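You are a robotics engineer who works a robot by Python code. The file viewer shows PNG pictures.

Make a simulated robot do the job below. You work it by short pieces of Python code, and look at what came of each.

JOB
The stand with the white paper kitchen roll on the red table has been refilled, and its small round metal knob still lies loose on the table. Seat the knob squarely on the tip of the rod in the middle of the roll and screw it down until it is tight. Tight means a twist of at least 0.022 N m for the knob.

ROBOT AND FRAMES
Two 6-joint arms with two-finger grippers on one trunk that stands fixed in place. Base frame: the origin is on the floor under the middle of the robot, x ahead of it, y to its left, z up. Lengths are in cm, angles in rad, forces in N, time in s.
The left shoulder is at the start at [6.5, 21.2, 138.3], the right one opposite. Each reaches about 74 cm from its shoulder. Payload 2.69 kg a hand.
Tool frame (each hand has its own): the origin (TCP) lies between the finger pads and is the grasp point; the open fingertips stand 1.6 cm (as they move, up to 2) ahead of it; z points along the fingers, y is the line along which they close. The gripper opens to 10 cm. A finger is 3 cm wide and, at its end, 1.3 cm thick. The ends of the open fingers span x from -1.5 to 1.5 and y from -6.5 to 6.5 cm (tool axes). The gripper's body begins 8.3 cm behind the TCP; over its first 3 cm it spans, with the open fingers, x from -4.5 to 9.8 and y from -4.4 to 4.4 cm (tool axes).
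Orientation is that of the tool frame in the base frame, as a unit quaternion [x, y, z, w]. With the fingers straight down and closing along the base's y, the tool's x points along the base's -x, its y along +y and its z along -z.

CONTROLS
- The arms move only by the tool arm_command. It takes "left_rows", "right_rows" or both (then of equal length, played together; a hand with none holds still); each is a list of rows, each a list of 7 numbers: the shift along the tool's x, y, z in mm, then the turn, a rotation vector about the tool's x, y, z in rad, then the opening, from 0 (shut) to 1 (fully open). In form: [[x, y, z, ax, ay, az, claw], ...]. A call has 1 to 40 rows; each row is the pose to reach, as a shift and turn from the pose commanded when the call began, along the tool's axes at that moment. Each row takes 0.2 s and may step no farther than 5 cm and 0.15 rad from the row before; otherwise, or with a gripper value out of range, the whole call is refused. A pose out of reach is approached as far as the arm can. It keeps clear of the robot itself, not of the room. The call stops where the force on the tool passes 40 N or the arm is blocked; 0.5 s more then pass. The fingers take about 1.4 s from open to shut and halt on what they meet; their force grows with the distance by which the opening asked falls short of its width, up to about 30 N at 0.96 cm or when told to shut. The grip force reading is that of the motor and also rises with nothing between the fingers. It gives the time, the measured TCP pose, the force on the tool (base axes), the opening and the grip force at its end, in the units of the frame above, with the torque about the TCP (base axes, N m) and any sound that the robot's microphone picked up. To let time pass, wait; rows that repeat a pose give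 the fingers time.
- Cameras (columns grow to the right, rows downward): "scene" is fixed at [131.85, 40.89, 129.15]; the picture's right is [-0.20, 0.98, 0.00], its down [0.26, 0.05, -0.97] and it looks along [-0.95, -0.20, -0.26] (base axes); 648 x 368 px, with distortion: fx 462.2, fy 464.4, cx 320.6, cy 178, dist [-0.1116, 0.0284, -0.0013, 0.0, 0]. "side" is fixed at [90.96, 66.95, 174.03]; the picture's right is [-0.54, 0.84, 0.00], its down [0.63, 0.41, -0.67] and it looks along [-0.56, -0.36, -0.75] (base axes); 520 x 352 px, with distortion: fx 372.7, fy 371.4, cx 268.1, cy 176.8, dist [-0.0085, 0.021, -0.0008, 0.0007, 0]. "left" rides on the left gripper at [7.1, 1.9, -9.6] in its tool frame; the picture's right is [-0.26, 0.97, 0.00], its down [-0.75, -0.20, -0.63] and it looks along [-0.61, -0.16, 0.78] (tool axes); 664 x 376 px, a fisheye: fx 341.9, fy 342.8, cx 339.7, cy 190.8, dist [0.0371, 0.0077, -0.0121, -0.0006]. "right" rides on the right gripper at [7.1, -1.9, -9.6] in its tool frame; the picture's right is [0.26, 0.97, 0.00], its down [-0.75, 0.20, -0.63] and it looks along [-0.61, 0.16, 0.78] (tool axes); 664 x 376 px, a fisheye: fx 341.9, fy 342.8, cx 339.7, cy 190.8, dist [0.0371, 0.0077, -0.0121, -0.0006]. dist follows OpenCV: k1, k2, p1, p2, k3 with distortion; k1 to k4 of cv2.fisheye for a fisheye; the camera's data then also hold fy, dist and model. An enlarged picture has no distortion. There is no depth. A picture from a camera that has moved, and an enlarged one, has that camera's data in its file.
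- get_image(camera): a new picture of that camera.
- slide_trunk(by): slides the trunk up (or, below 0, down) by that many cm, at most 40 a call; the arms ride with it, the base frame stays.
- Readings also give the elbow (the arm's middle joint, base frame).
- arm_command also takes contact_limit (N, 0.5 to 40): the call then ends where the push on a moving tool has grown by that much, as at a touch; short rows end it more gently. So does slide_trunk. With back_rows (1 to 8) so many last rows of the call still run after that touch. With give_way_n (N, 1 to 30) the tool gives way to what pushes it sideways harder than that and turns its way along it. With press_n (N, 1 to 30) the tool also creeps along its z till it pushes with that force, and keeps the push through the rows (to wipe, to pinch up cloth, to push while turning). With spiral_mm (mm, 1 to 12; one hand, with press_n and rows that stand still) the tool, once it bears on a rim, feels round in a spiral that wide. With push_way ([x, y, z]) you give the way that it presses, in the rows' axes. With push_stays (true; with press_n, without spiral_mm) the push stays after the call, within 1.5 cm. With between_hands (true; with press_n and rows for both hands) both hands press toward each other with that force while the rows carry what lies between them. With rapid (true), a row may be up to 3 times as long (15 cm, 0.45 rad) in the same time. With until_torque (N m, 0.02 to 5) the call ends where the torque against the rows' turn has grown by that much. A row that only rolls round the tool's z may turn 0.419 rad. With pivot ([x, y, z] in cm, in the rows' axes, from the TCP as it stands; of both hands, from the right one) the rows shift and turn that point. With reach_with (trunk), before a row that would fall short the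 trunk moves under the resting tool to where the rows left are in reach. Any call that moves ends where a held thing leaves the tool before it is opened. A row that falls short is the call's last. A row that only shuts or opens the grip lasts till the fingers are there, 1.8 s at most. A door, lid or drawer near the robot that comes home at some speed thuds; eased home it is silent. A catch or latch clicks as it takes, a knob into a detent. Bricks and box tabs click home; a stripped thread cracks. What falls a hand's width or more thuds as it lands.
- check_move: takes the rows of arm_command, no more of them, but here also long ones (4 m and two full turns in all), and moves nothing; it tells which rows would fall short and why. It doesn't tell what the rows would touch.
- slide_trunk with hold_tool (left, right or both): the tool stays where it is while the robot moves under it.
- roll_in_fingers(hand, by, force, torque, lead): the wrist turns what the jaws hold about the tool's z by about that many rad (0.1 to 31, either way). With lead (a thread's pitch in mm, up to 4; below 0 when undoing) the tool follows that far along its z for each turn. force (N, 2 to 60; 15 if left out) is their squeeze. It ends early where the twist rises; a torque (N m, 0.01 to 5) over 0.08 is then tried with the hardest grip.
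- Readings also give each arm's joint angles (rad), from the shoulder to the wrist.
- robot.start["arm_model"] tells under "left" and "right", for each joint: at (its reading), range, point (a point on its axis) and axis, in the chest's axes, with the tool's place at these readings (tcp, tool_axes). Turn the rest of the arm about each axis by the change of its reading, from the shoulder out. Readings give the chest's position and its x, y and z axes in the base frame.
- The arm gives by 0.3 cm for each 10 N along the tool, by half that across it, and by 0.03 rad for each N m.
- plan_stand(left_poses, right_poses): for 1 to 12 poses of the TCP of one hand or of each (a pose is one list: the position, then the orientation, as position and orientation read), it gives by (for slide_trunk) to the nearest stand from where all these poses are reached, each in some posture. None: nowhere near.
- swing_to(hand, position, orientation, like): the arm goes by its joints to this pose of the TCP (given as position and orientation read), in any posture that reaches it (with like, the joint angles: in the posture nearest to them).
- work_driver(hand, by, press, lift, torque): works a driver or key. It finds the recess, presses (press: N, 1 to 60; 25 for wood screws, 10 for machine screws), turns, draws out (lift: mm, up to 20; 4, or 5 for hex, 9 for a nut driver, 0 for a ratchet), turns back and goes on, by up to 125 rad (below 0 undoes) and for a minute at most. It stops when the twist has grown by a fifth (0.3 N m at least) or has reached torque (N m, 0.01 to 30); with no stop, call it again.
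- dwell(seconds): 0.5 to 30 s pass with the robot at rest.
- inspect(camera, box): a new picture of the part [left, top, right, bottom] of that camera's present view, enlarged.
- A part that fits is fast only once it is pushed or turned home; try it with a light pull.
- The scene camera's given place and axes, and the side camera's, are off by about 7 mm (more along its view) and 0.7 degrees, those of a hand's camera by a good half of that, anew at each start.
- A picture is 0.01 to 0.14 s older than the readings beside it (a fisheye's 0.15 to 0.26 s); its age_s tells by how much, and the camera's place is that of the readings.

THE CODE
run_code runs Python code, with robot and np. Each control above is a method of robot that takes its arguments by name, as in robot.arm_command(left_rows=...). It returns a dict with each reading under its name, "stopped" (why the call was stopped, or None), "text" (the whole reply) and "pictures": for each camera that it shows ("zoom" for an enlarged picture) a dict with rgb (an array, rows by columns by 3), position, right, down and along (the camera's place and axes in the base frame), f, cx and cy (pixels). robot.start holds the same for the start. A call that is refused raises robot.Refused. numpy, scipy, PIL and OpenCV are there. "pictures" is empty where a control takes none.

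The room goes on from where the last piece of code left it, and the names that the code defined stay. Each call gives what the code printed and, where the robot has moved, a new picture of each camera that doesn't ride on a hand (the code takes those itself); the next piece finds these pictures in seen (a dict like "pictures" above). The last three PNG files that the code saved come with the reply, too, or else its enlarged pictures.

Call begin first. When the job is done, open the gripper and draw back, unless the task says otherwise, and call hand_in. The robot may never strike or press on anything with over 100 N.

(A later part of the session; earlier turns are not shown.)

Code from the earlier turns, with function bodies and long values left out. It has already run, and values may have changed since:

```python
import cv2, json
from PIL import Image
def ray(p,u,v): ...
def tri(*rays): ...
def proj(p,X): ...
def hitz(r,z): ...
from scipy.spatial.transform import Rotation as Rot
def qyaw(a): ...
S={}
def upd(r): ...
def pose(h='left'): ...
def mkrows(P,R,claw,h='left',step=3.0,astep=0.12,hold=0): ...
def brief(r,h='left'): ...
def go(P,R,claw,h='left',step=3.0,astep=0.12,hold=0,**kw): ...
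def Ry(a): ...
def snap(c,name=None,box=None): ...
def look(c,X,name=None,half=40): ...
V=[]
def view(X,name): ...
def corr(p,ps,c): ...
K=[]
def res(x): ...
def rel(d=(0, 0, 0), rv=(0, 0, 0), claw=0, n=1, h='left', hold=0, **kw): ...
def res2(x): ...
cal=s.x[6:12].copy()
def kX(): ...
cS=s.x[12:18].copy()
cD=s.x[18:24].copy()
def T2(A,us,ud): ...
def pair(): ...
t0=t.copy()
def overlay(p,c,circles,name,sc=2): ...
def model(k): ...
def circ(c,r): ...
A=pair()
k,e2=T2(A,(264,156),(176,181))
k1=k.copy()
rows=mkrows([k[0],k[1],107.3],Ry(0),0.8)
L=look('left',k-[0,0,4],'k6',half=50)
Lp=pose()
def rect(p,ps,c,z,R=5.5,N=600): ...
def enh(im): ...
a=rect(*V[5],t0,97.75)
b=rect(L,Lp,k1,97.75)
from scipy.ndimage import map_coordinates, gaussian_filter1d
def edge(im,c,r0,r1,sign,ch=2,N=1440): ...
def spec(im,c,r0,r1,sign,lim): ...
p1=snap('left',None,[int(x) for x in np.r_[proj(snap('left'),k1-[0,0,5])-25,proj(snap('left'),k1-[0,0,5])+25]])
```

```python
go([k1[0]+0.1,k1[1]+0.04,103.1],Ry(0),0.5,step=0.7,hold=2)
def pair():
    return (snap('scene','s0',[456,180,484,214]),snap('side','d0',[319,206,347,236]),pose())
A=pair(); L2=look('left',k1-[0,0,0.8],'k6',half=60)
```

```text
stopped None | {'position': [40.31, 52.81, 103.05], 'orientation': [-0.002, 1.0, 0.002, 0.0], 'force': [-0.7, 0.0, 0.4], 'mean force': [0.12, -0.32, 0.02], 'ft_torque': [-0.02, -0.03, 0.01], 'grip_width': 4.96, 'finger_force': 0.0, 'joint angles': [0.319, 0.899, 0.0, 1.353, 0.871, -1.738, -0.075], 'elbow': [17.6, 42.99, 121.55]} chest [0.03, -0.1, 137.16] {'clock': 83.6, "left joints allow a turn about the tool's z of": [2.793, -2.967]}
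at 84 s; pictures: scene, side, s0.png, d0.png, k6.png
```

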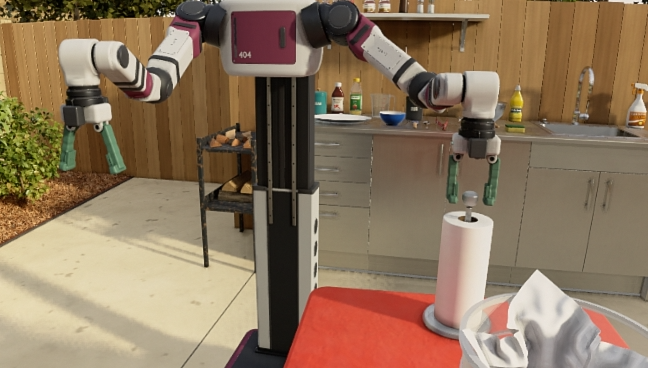

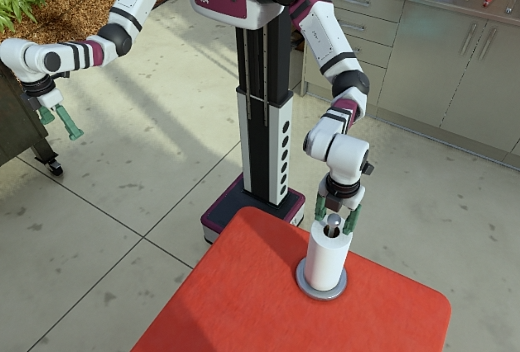

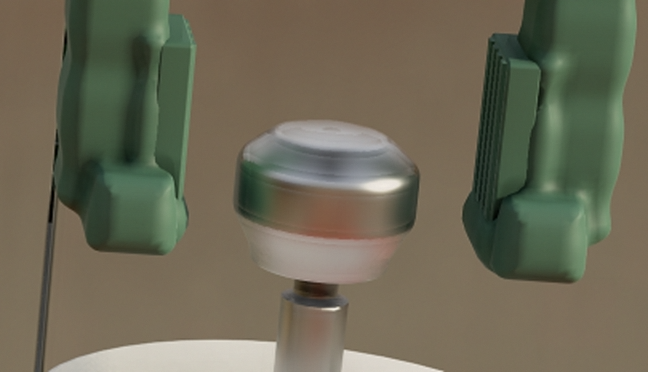

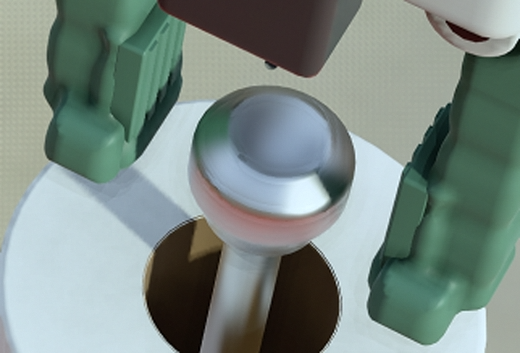

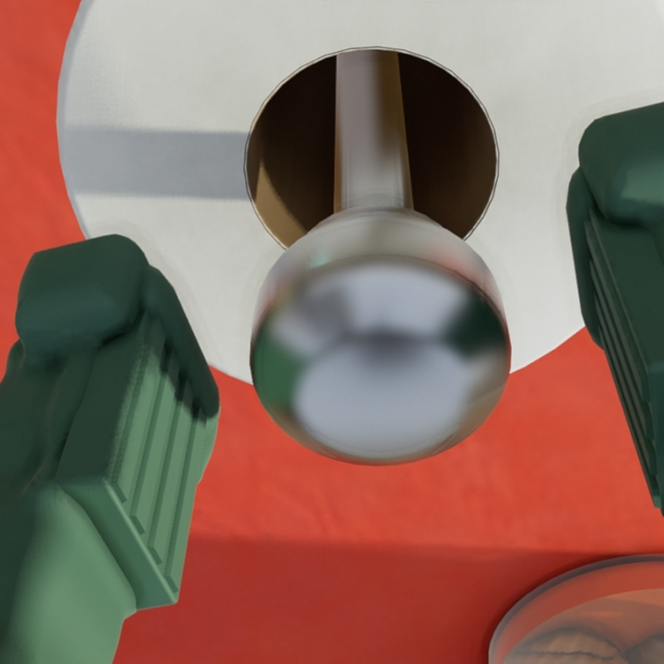

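```python
import os
print(sorted(os.listdir('.'))[-60:])
def intool(p,uvp,zt):
    # camera data in nominal tool frame + calibration
    pos=np.array([7.07,1.89,-9.57])+cal[:3]
    al=np.array([-0.6075,-0.1628,0.7775]); ri=np.array([-0.2588,0.9659,0]); ri-=al*(ri@al); ri/=np.linalg.norm(ri); al/=np.linalg.norm(al); dn=np.cross(al,ri)
    dR=Rot.from_rotvec(cal[3:])
    d=dR.apply(al+(uvp[0]-p['cx'])/p['f']*ri+(uvp[1]-p['cy'])/p['f']*dn)
    return pos+d*(zt-pos[2])/d[2]
print(intool(L2,(383,400),-0.40), intool(K[5][0],(369,359),-0.6), {k:L2[k] for k in('f','cx','cy')})
```

```text
['.link', '.mark', '.new', '.shown', 'a.png', 'b.png', 'd.png', 'd0.png', 'k0.png', 'k1.png', 'k2.png', 'k3.png', 'k4.png', 'k5.png', 'k6.png', 'left.png', 'now.json', 'o1.png', 'o2.png', 'o3.png', 'pics', 'printed.txt', 'right.png', 's.png', 's0.png', 's1.png', 'v0.png', 'v1.png', 'v2.png', 'v3.png', 'v4.png', 'v5.png']
[-0.28258678 -0.08390502 -0.4       ] [-0.22243491  0.05953034 -0.6       ] {'f': 1024.3, 'cx': 343.9, 'cy': 385.2}
at 84 s; pictures: none, as the robot has not moved
```

```python
rel((0.13,-0.03,-0.85),claw=0.46,n=4,hold=2)
A=pair(); L2=look('left',k1-[0,0,0.8],'k6',half=60)
```

```text
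stopped None | {'position': [40.68, 52.65, 102.13], 'orientation': [-0.002, 1.0, 0.001, -0.001], 'force': [1.1, 0.3, 0.2], 'mean force': [-0.3, -0.13, -0.76], 'ft_torque': [0.01, 0.0, -0.01], 'grip_width': 4.56, 'finger_force': 0.0, 'joint angles': [0.33, 0.874, 0.0, 1.318, 0.843, -1.721, -0.096], 'elbow': [17.91, 42.45, 120.95]} chest [0.03, -0.1, 137.16] {'clock': 84.9, "left joints allow a turn about the tool's z of": [2.793, -2.967]}
at 85 s; pictures: scene, side, s0.png, d0.png, k6.png
```

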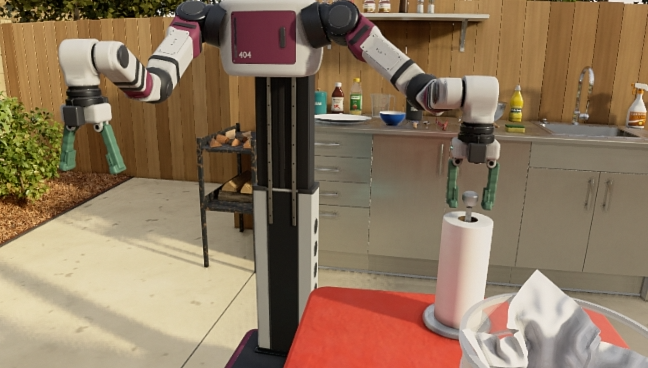

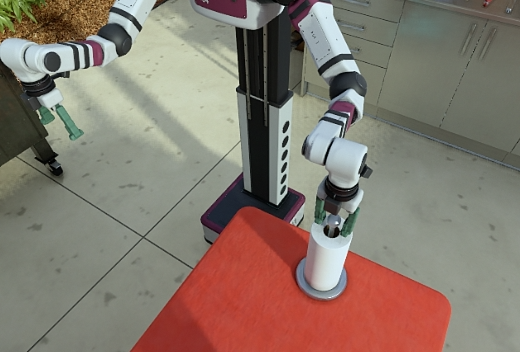

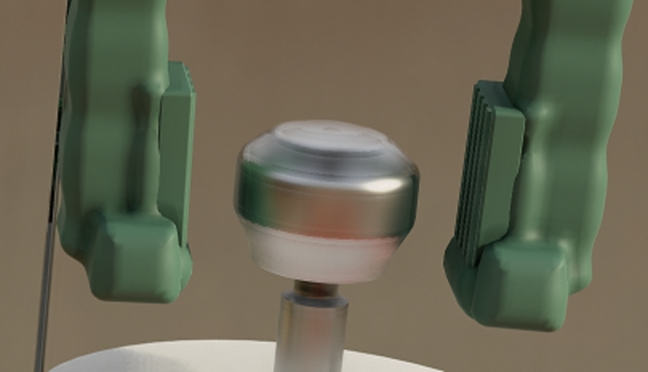

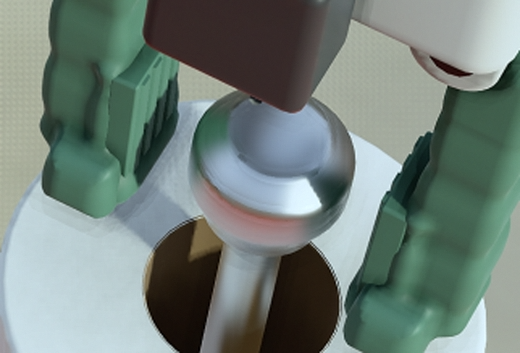

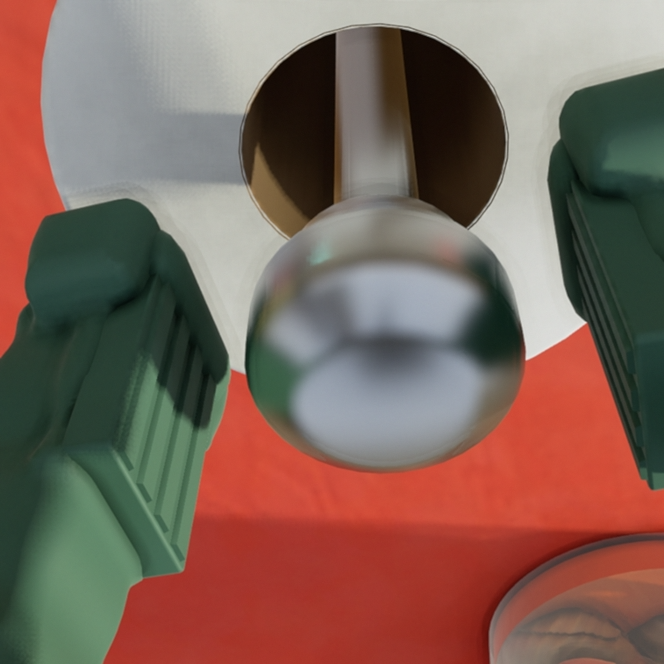

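```python
print(intool(L2,(386,410),-1.27))
def twist(a,claw,dz=0,step=0.2,hold=2,**kw):
    n=max(1,int(np.ceil(abs(a)/step)))
    rows=[[0,0,dz*(i+1)/n,0,0,a*(i+1)/n,claw] for i in range(n)]
    r=upd(robot.arm_command(left_rows=rows+[rows[-1]]*hold,**kw)); brief(r); return r
twist(-1.43,0.46)
A=pair(); L2=look('left',k1-[0,0,0.8],'k6',half=60)
```

```text
[-0.18826514 -0.00849424 -1.27      ]
stopped None | {'position': [40.6, 52.73, 102.1], 'orientation': [-0.657, 0.754, 0.0, -0.001], 'force': [-0.9, 0.7, -0.5], 'mean force': [0.11, -0.48, 0.28], 'ft_torque': [-0.04, 0.0, 0.02], 'grip_width': 4.56, 'finger_force': 0.0, 'joint angles': [0.328, 0.878, 0.0, 1.314, 0.846, -1.717, 1.333], 'elbow': [17.98, 42.55, 120.82]} chest [0.04, -0.1, 137.16] {'clock': 87.0, "left joints allow a turn about the tool's z of": [4.189, -1.571]}
at 87 s; pictures: scene, side, s0.png, d0.png, k6.png
```

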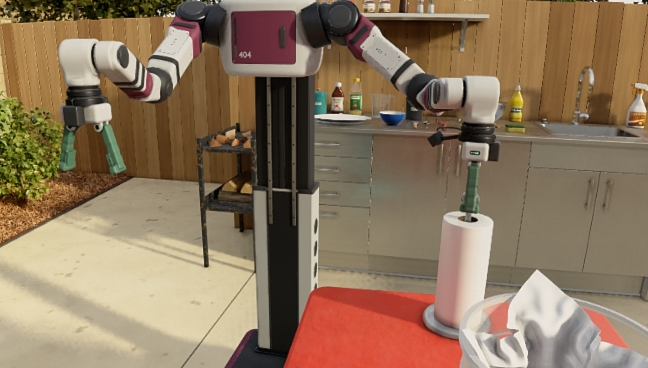

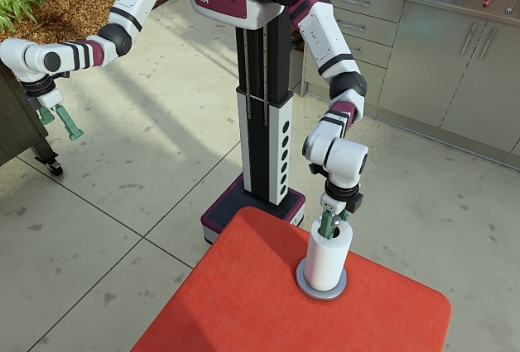

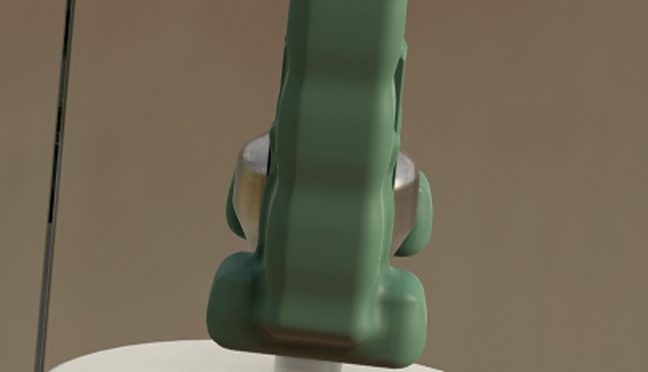

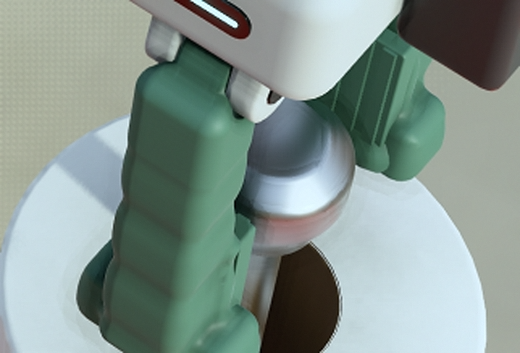

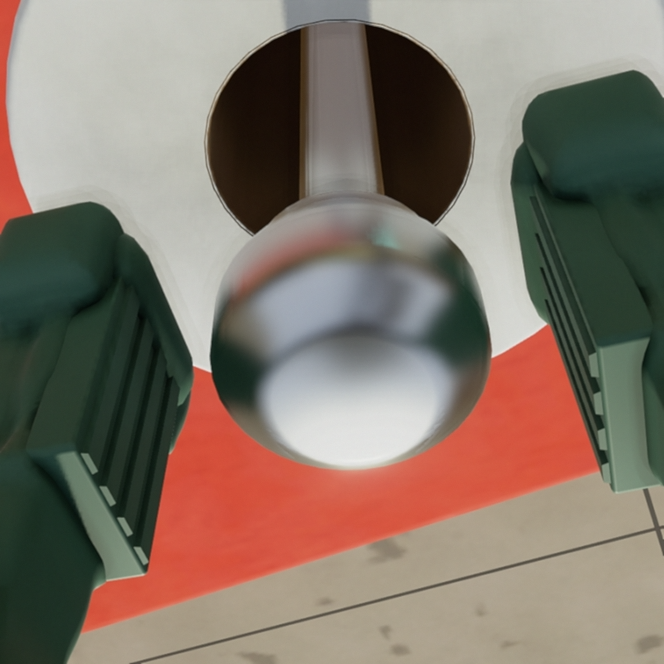

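```python
rel((0,-0.05,0),claw=0.46,hold=1)
G=0.29
r=upd(robot.arm_command(left_rows=[[0,0,0,0,0,0,c] for c in (0.40,0.36,0.33,G,G,G,G)])); brief(r)
def ft(n=6):
    F=[];T=[]
    for i in range(n):
        r=upd(robot.dwell(seconds=0.5)); F.append(r['left_mean force']);T.append(r['left_ft_torque'])
    print('F',np.mean(F,0).round(2),'T',np.mean(T,0).round(3),'+-',(np.std(T,0)/np.sqrt(n)).round(3)); return np.mean(F,0),np.mean(T,0)
ft(4)
twist(0.5,G,dz=0.1,step=0.1,until_torque=0.08)
ft(4)
A=pair(); L2=look('left',k1-[0,0,0.8],'k6',half=60)
```

```text
stopped None | {'position': [40.55, 52.7, 102.08], 'orientation': [-0.656, 0.754, 0.0, 0.0], 'force': [0.4, 1.0, -0.3], 'ft_torque': [0.0, 0.05, 0.02], 'grip_width': 4.56, 'finger_force': 0.0, 'joint angles': [0.328, 0.876, 0.0, 1.316, 0.846, -1.717, 1.332], 'elbow': [17.98, 42.55, 120.82]} chest [0.02, -0.11, 137.16] {'clock': 88.0, "left joints allow a turn about the tool's z of": [4.189, -1.571]}
stopped None | {'position': [40.64, 52.72, 102.1], 'orientation': [-0.656, 0.754, 0.0, 0.0], 'force': [-1.3, -1.0, -0.2], 'mean force': [-0.31, -0.34, -0.02], 'ft_torque': [-0.02, -0.03, 0.01], 'grip_width': 3.18, 'finger_force': 7.9, 'joint angles': [0.326, 0.876, 0.0, 1.321, 0.846, -1.721, 1.333], 'elbow': [17.88, 42.79, 120.87]} chest [0.0, -0.12, 137.16] {'clock': 89.8, "left joints allow a turn about the tool's z of": [4.189, -1.571]}
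F [-0.97 -0.29  0.11] T [-0.005 -0.008  0.01 ] +- [0.015 0.007 0.013]
stopped None | {'position': [40.64, 52.73, 102.07], 'orientation': [-0.448, 0.894, 0.0, 0.0], 'force': [-0.7, 2.1, 0.3], 'mean force': [-1.09, 1.13, 0.06], 'ft_torque': [0.01, -0.01, -0.03], 'grip_width': 3.12, 'finger_force': 5.8, 'joint angles': [0.328, 0.874, 0.0, 1.319, 0.845, -1.723, 0.831], 'elbow': [18.0, 42.64, 120.97]} chest [-0.01, -0.06, 137.16] {'clock': 93.3, "left joints allow a turn about the tool's z of": [3.84, -2.094]}
F [-1.16  1.85  0.63] T [ 0.038 -0.005  0.   ] +- [0.016 0.008 0.012]
at 95 s; pictures: scene, side, s0.png, d0.png, k6.png
```

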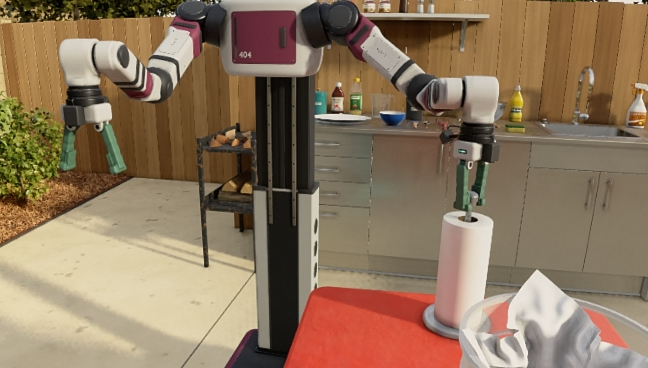

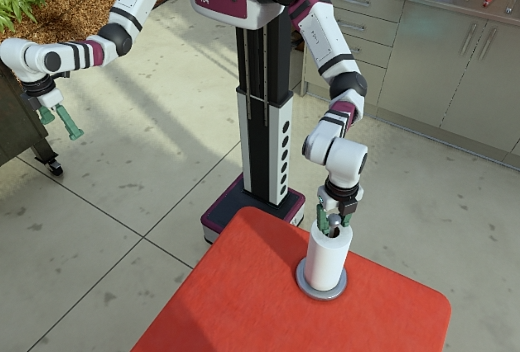

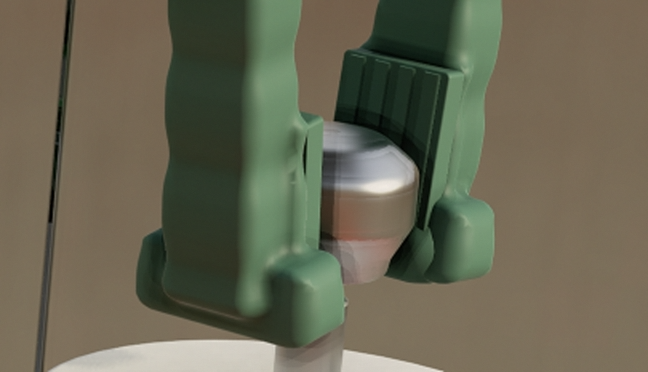

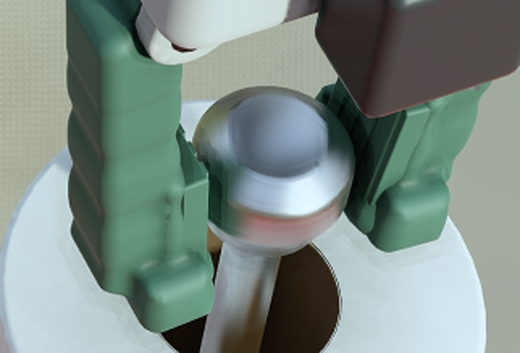

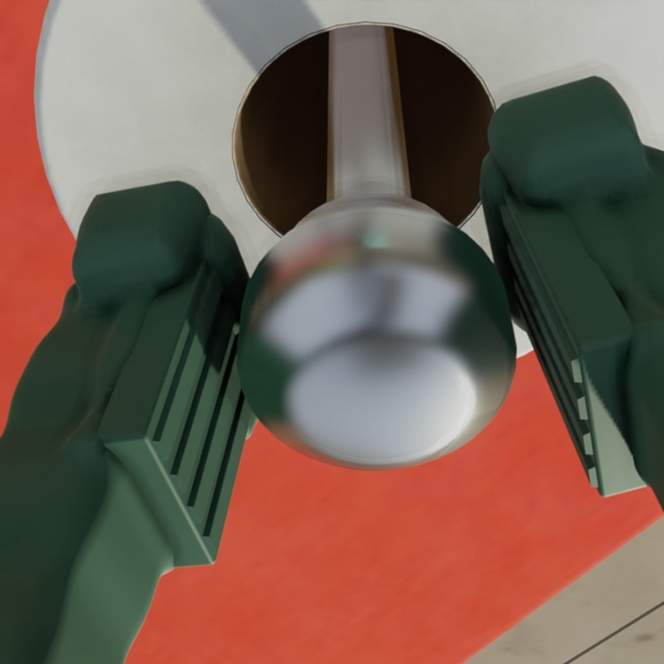

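```python
G=0.28
def step(a,dz):
    F=np.array(S['left_mean force']); P,R=pose()
    d=np.array([F[0],F[1],0])*0.015; dt=R.inv().apply(d)*10
    n=max(1,int(np.ceil(abs(a)/0.1)))
    rows=[[dt[0],dt[1],dz*(i+1)/n,0,0,a*(i+1)/n,G] for i in range(n)]
    r=upd(robot.arm_command(left_rows=rows+[rows[-1]],until_torque=0.08)); st=r['stopped']
    r=upd(robot.dwell(seconds=0.6))
    print(st,r['left_position'],r['left_mean force'],r['left_ft_torque'],r['left_grip_width'],r['left_finger_force'],r['left_joint angles'][-1],r.get('sound'))
    return st
for i in range(4):
    st=step(0.5,0.2)
    if st or np.hypot(*S['left_mean force'][:2])>3.5 or S['left_grip_width']<3.0: break
A=pair(); L2=look('left',k1-[0,0,0.8],'k6',half=60)
```

```text
None [40.62, 52.75, 102.05] [-0.34, -0.34, 0.32] [-0.02, -0.02, -0.01] 3.12 6.5 0.33 None
None [40.69, 52.76, 102.08] [-0.47, 0.12, 0.35] [-0.01, 0.0, 0.02] 3.12 5.5 -0.169 None
None [40.7, 52.78, 102.06] [-1.9, -1.05, 0.16] [0.03, 0.05, 0.01] 3.12 6.2 -0.672 None
None [40.72, 52.78, 102.04] [-2.14, -0.74, -0.14] [0.03, 0.02, -0.01] 3.12 6.5 -1.173 None
at 103 s; pictures: scene, side, s0.png, d0.png, k6.png
```

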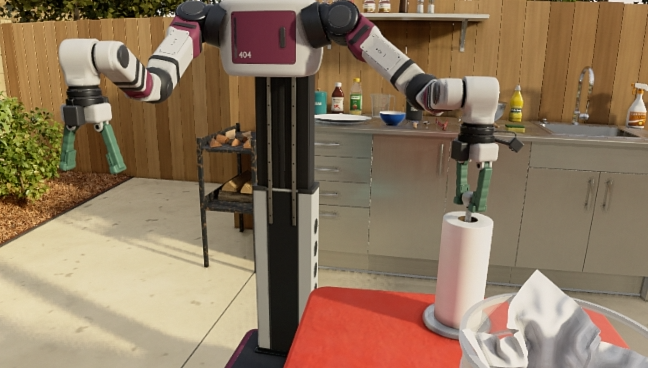

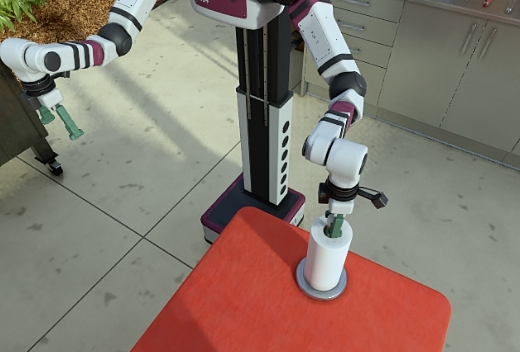

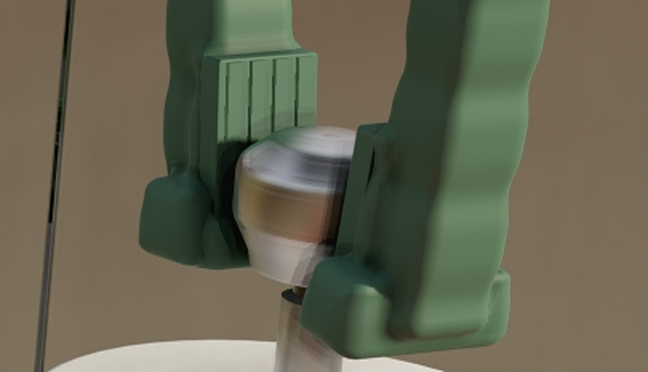

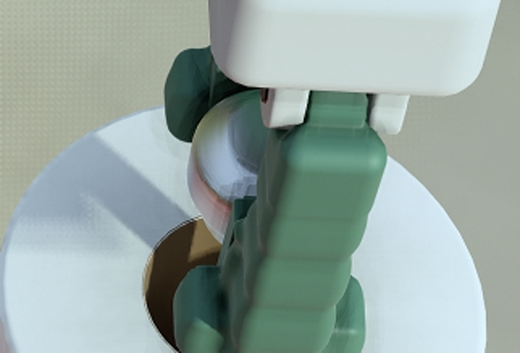

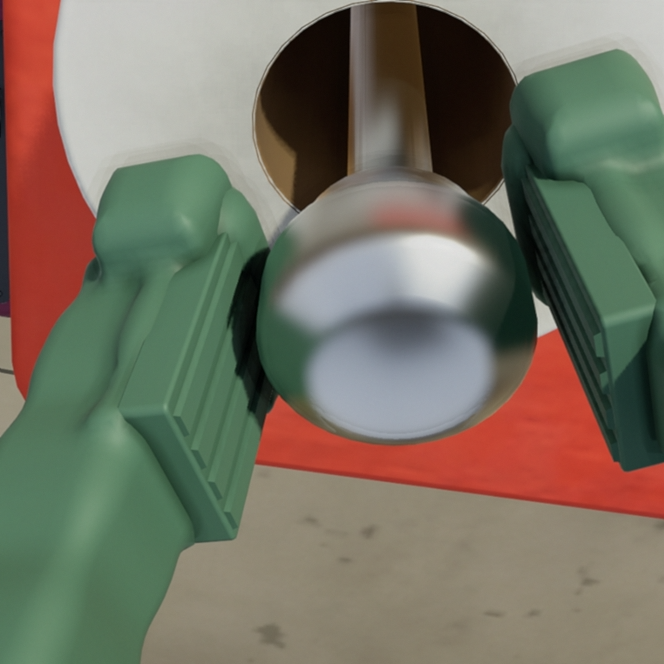

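```python
r=upd(robot.arm_command(left_rows=[[0,0,0,0,0,0,c] for c in (0.36,0.44,0.44)]))
twist(-1.07,0.44)
A=pair(); L2=look('left',k1-[0,0,0.8],'k6',half=60)
Aref=A
```

```text
stopped None | {'position': [40.56, 52.83, 102.11], 'orientation': [-0.001, 1.0, 0.0, -0.001], 'force': [0.2, -0.1, -0.1], 'mean force': [-0.11, -0.29, 0.33], 'ft_torque': [-0.01, 0.0, 0.04], 'grip_width': 4.36, 'finger_force': 0.1, 'joint angles': [0.326, 0.876, 0.0, 1.316, 0.846, -1.719, -0.099], 'elbow': [17.62, 42.48, 120.95]} chest [0.16, 0.04, 137.19] {'clock': 105.9, "left joints allow a turn about the tool's z of": [2.793, -2.967]}
at 106 s; pictures: scene, side, s0.png, d0.png, k6.png
```

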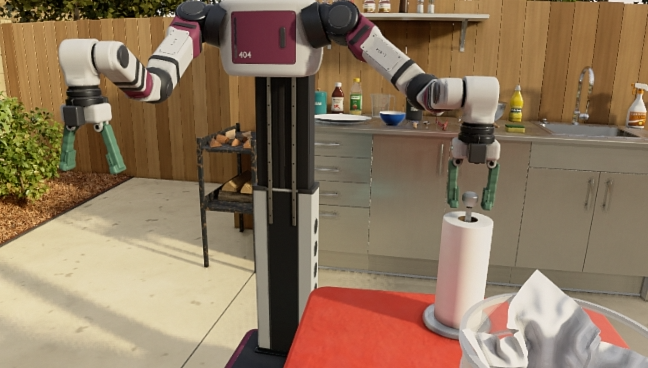

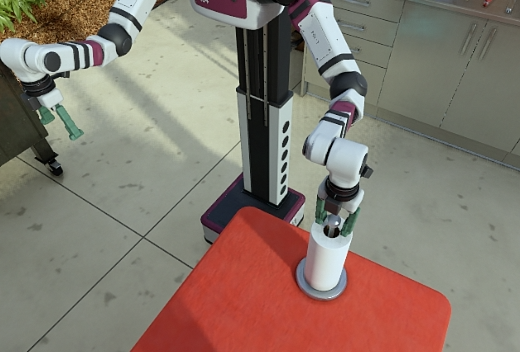

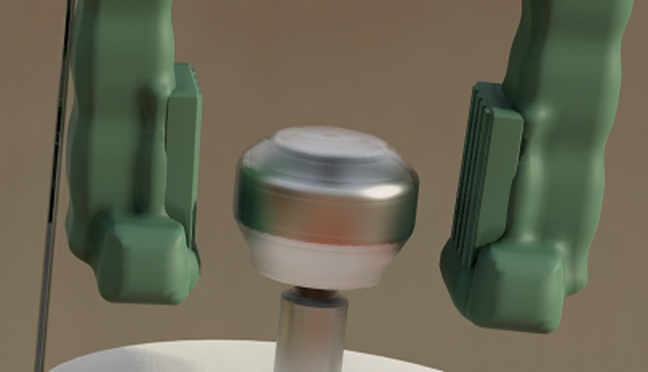

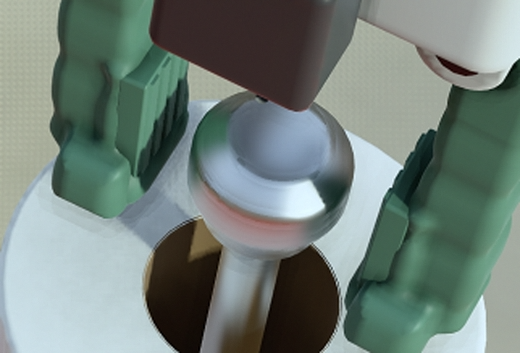

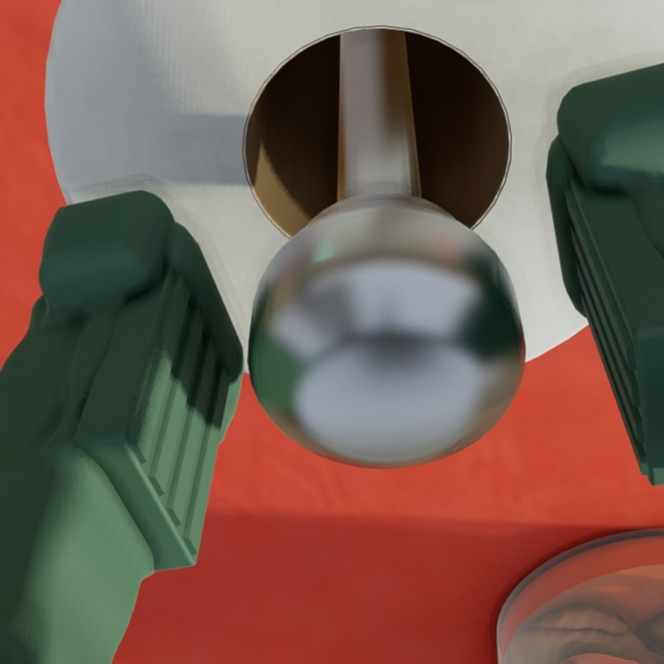

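```python
r=upd(robot.roll_in_fingers(hand='left',by=3.2,force=8,torque=0.04,lead=2.5)); brief(r)
A=pair(); L2=look('left',k1-[0,0,0.8],'k6',half=60)
```

```text
stopped None | {'position': [40.64, 52.59, 101.93], 'orientation': [0.019, 1.0, -0.001, -0.001], 'force': [-0.4, 0.3, -0.4], 'mean force': [0.06, 0.18, -0.55], 'ft_torque': [0.0, -0.02, 0.0], 'grip_width': 4.74, 'finger_force': 0.0, 'joint angles': [0.328, 0.873, 0.0, 1.311, 0.843, -1.717, -0.141], 'elbow': [18.11, 42.8, 120.93]} chest [0.16, 0.03, 137.19] {'clock': 122.7, 'fingers rolled': 3.194, 'strokes': 3}
at 123 s; pictures: scene, side, s0.png, d0.png, k6.png
```

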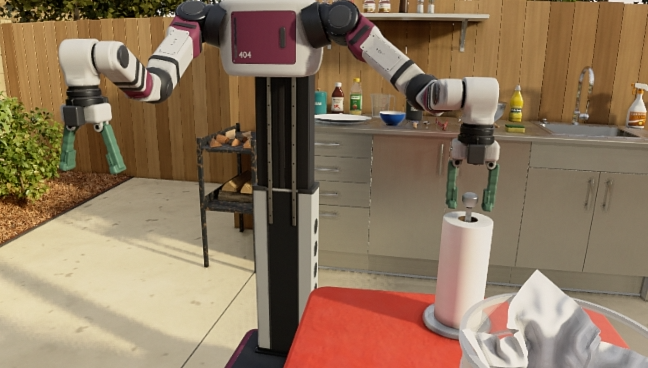

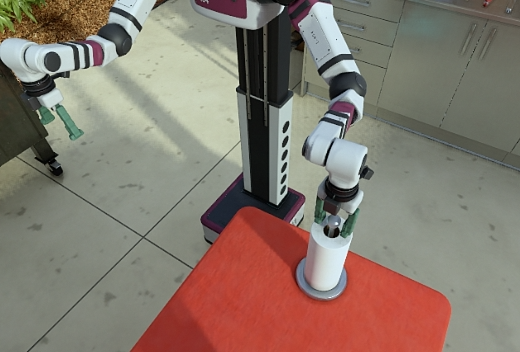

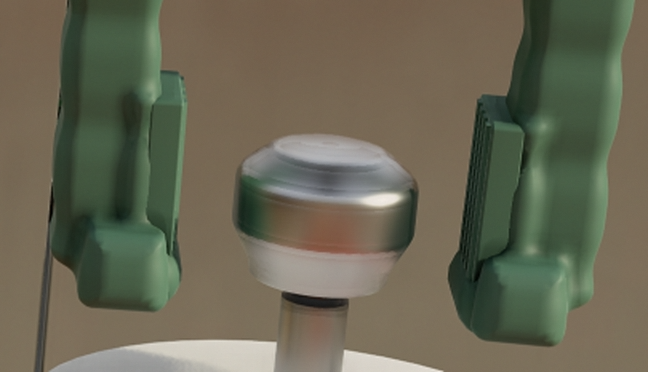

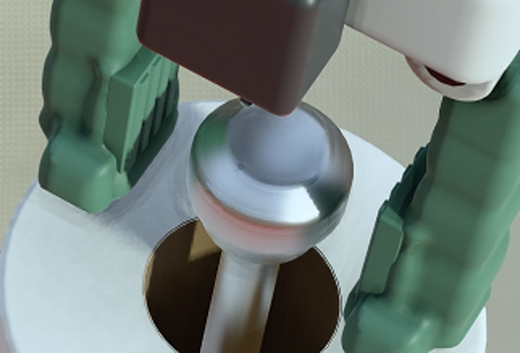

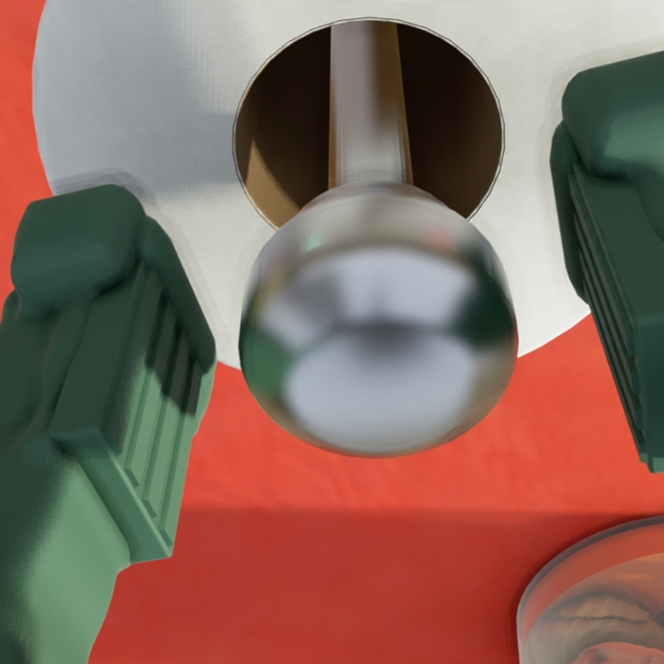

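```python
r=upd(robot.roll_in_fingers(hand='left',by=6.3,force=8,torque=0.04,lead=3.0)); brief(r)
A=pair(); L2=look('left',k1-[0,0,1.2],'k6',half=60)
```

```text
stopped None | {'position': [40.55, 52.72, 101.46], 'orientation': [0.029, 1.0, 0.002, -0.002], 'force': [0.1, 0.3, 0.5], 'mean force': [0.2, 0.32, -0.07], 'ft_torque': [-0.02, 0.01, 0.0], 'grip_width': 4.74, 'finger_force': 0.1, 'joint angles': [0.328, 0.862, 0.0, 1.302, 0.826, -1.709, -0.169], 'elbow': [18.19, 42.4, 120.75]} chest [0.16, 0.03, 137.19] {'clock': 149.3, 'fingers rolled': 6.301, 'strokes': 4}
at 149 s; pictures: scene, side, s0.png, d0.png, k6.png
```

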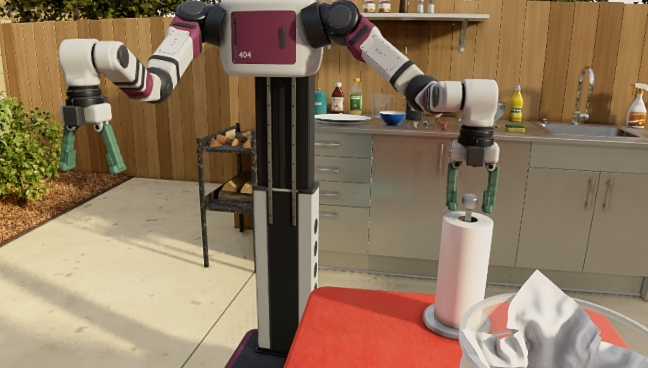

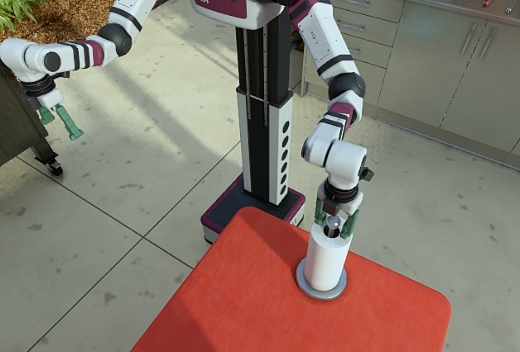

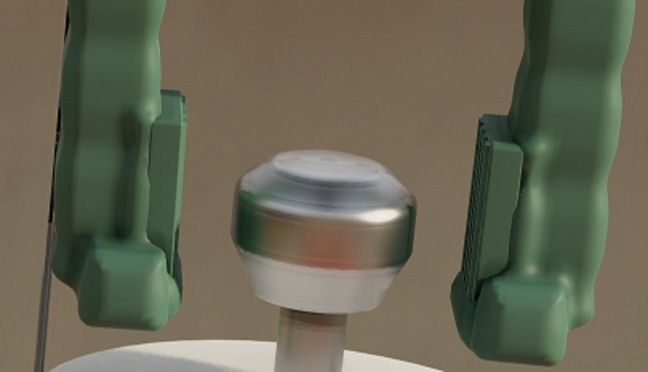

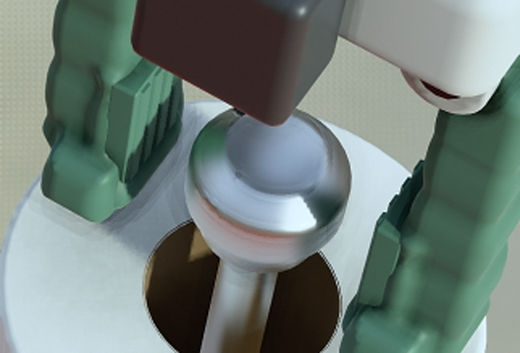

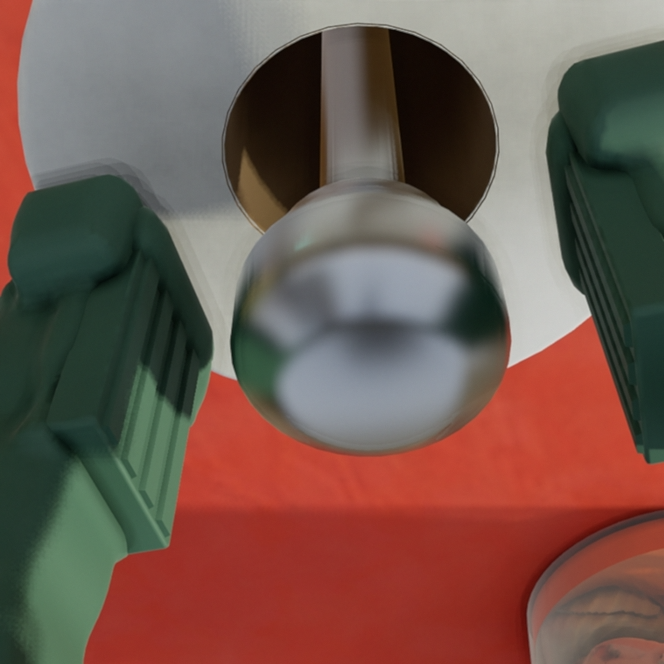

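```python
r=upd(robot.roll_in_fingers(hand='left',by=6.3,force=8,torque=0.04,lead=3.0)); brief(r); print(r['text'][-600:])
A=pair(); L2=look('left',k1-[0,0,1.4],'k6',half=60)
```

```text
stopped the twist at the wrist rose to the torque asked for | {'position': [40.78, 52.72, 101.59], 'orientation': [0.292, 0.956, 0.002, -0.003], 'force': [-0.4, 0.1, 0.7], 'mean force': [-0.06, 0.17, 0.2], 'ft_torque': [0.01, 0.03, -0.03], 'grip_width': 4.72, 'finger_force': 0.1, 'joint angles': [0.335, 0.859, 0.0, 1.292, 0.82, -1.709, -0.709], 'elbow': [18.11, 42.15, 120.63]} chest [0.17, 0.04, 137.19] {'clock': 161.2, 'fingers rolled': 0.367, 'strokes': 2}
3]
right_position: [56.21, -21.15, 108.44]
right_orientation: [0.0, 1.0, 0.0, -0.001]
right_force: [-0.1, 0.0, 0.2]
right_mean force: [-0.15, 0.03, 0.05]
right_ft_torque: [0.02, 0.01, -0.02]
right_grip_width: 9.99
right_finger_force: 0.0
right_joint angles: [0.92, 0.113, 0.0, 1.103, 0.201, -1.979, 0.23]
right_elbow: [32.41, -20.33, 122.42]
trunk travel left (down, up): [-93.0, 1.0]
chest position: [0.17, 0.04, 137.19]
chest axes: [[1.0, -0.0001, -0.0002], [0.0001, 1.0, -0.0001], [0.0002, 0.0001, 1.0]]
fingers rolled: 0.367
strokes: 2
stopped: the twist at the wrist rose to the torque asked for
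at 161 s; pictures: scene, side, s0.png, d0.png, k6.png
```

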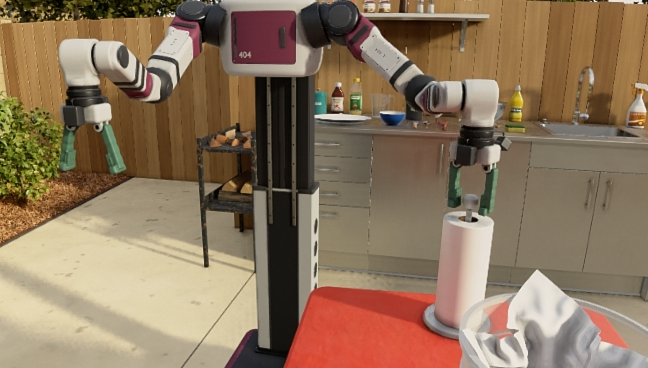

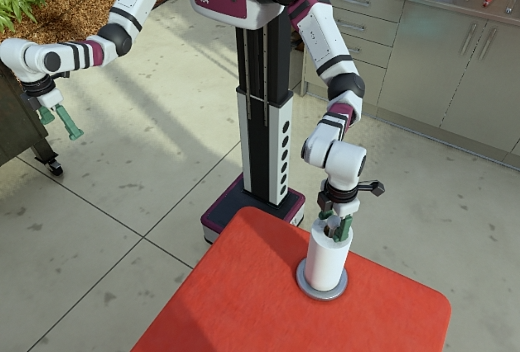

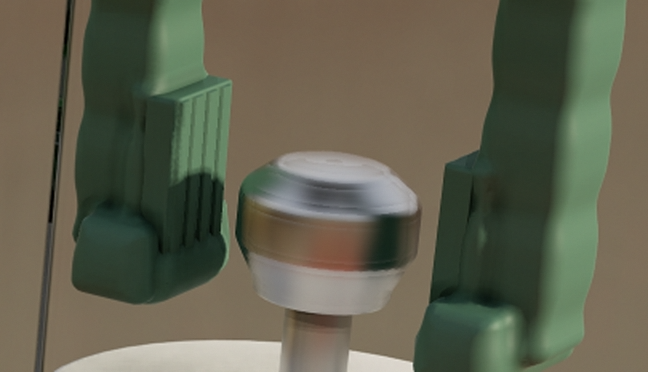

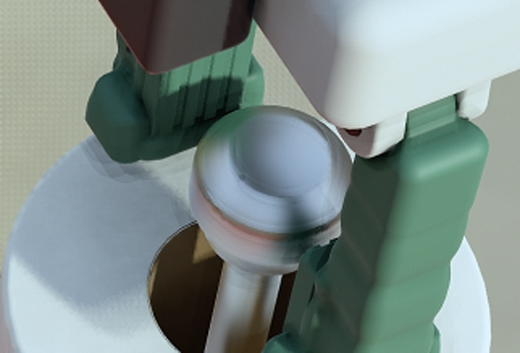

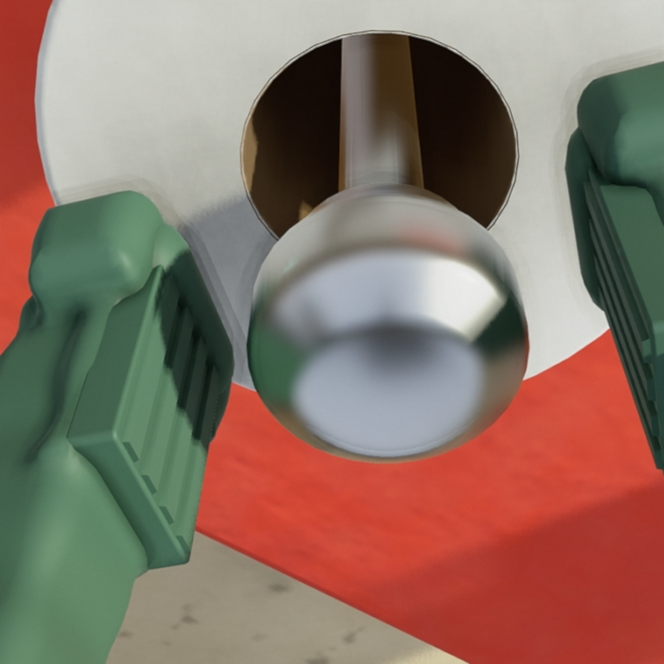

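```python
G=0.28
F0,T0=ft(12)
r=upd(robot.arm_command(left_rows=[[0,0,0,0,0,0,c] for c in (0.40,0.36,0.33,0.30,G,G,G,G)])); brief(r)
F1,T1=ft(12)
for i in range(3):
    r=twist(0.04,G,step=0.02,hold=1)
    F,T=ft(12)
    if T[2]-T0[2]>0.04: break
A=pair()
```

```text
F [ 0.06 -0.04 -0.01] T [-0.     0.002  0.001] +- [0.006 0.004 0.006]
stopped None | {'position': [40.75, 52.72, 101.61], 'orientation': [0.292, 0.956, 0.002, -0.003], 'force': [0.8, -0.1, 0.0], 'mean force': [-0.12, -0.21, -0.08], 'ft_torque': [-0.01, 0.01, 0.0], 'grip_width': 3.18, 'finger_force': 7.5, 'joint angles': [0.335, 0.86, 0.0, 1.292, 0.822, -1.71, -0.709], 'elbow': [18.11, 42.15, 120.63]} chest [0.16, 0.02, 137.19] {'clock': 169.7, "left joints allow a turn about the tool's z of": [2.269, -3.665]}
F [-0.32 -0.41  0.37] T [-0.007 -0.01   0.012] +- [0.006 0.004 0.006]
stopped None | {'position': [40.75, 52.72, 101.61], 'orientation': [0.312, 0.95, 0.001, -0.004], 'force': [-0.5, -1.0, -0.4], 'ft_torque': [-0.01, 0.02, 0.04], 'grip_width': 3.18, 'finger_force': 7.4, 'joint angles': [0.335, 0.86, 0.0, 1.292, 0.82, -1.71, -0.749], 'elbow': [18.11, 42.15, 120.63]} chest [0.16, 0.02, 137.19] {'clock': 176.5, "left joints allow a turn about the tool's z of": [2.269, -3.665]}
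F [-0.49 -0.34  0.33] T [-0.001 -0.002  0.03 ] +- [0.006 0.004 0.007]
stopped None | {'position': [40.76, 52.71, 101.61], 'orientation': [0.33, 0.944, 0.003, -0.004], 'force': [0.4, -0.1, 0.9], 'ft_torque': [-0.01, 0.0, 0.16], 'grip_width': 3.18, 'finger_force': 8.0, 'joint angles': [0.335, 0.86, 0.0, 1.292, 0.82, -1.71, -0.785], 'elbow': [18.11, 42.15, 120.63]} chest [0.17, 0.01, 137.19] {'clock': 183.3, "left joints allow a turn about the tool's z of": [2.094, -3.665]}
F [-0.23 -0.56  0.25] T [-0.001 -0.001  0.088] +- [0.007 0.007 0.007]
at 189 s; pictures: scene, side, s0.png, d0.png
```

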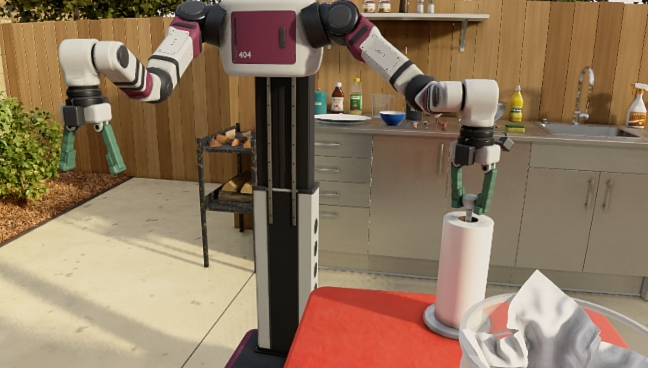

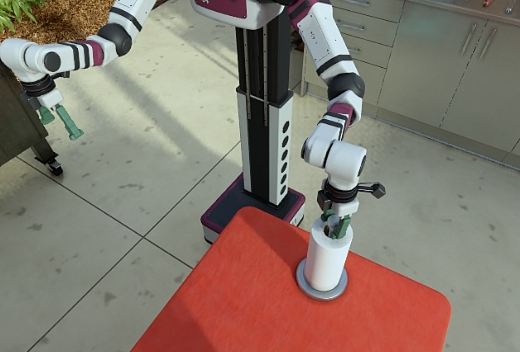

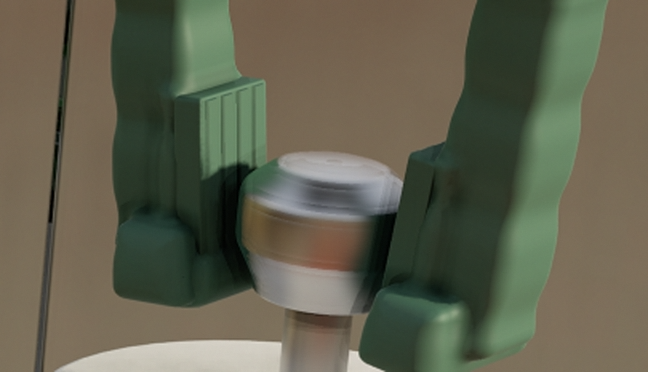

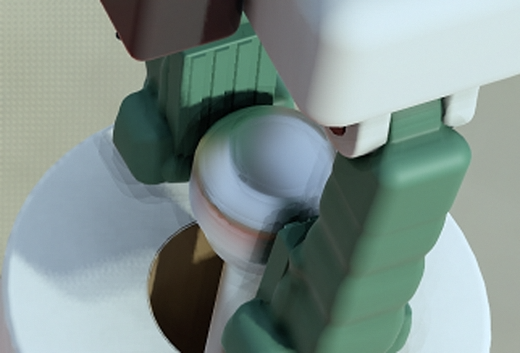

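```python
r=upd(robot.arm_command(left_rows=[[0,0,0,0,0,0,c] for c in (0.34,0.42,0.55,0.7,0.7)])); brief(r)
rel((0,0,9),claw=0.7,n=8,hold=1)
A=pair()
kk=np.array([k1[0],k1[1],k1[2]-0.57])
for du in [(0,0)]:
    k,e=T2(A,(334,165.5),(283,155)); print(k,e,k-k1)
C=[(k,0.95),(k-[0,0,0.7],1.58),(k-[0,0,1.45],1.58),(k-[0,0,2.4],1.2),(np.array([k[0],k[1],t0[2]-1.35]),0.6),(np.array([k[0],k[1],t0[2]-3.0]),0.6)]
overlay(A[0],cS,C,'o1');overlay(A[1],cD,C,'o2')
```

```text
stopped None | {'position': [40.78, 52.75, 101.6], 'orientation': [0.33, 0.944, 0.001, -0.005], 'force': [-0.3, 0.8, -0.6], 'mean force': [-0.06, -0.31, 0.1], 'ft_torque': [-0.01, 0.0, 0.02], 'grip_width': 6.95, 'finger_force': 0.0, 'joint angles': [0.337, 0.859, 0.0, 1.29, 0.82, -1.71, -0.789], 'elbow': [18.47, 42.4, 120.4]} chest [0.19, 0.04, 137.19] {'clock': 191.2, "left joints allow a turn about the tool's z of": [2.094, -3.665]}
stopped None | {'position': [40.77, 52.79, 110.55], 'orientation': [0.33, 0.944, 0.002, -0.004], 'force': [-0.8, -0.5, -0.9], 'ft_torque': [0.03, -0.03, -0.02], 'grip_width': 6.95, 'finger_force': 0.1, 'joint angles': [0.36, 1.051, 0.0, 1.491, 1.04, -1.88, -0.639], 'elbow': [17.54, 45.63, 125.32]} chest [0.16, 0.03, 137.19] {'clock': 193.2, "left joints allow a turn about the tool's z of": [2.269, -3.491]}
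[ 40.47148665  52.76563483 102.82627305] [0.027430394409201454, 0.027430394409176224] [-0.00163492  0.11475946 -0.59111226]
at 193 s; pictures: scene, side, d0.png, o1.png, o2.png
```

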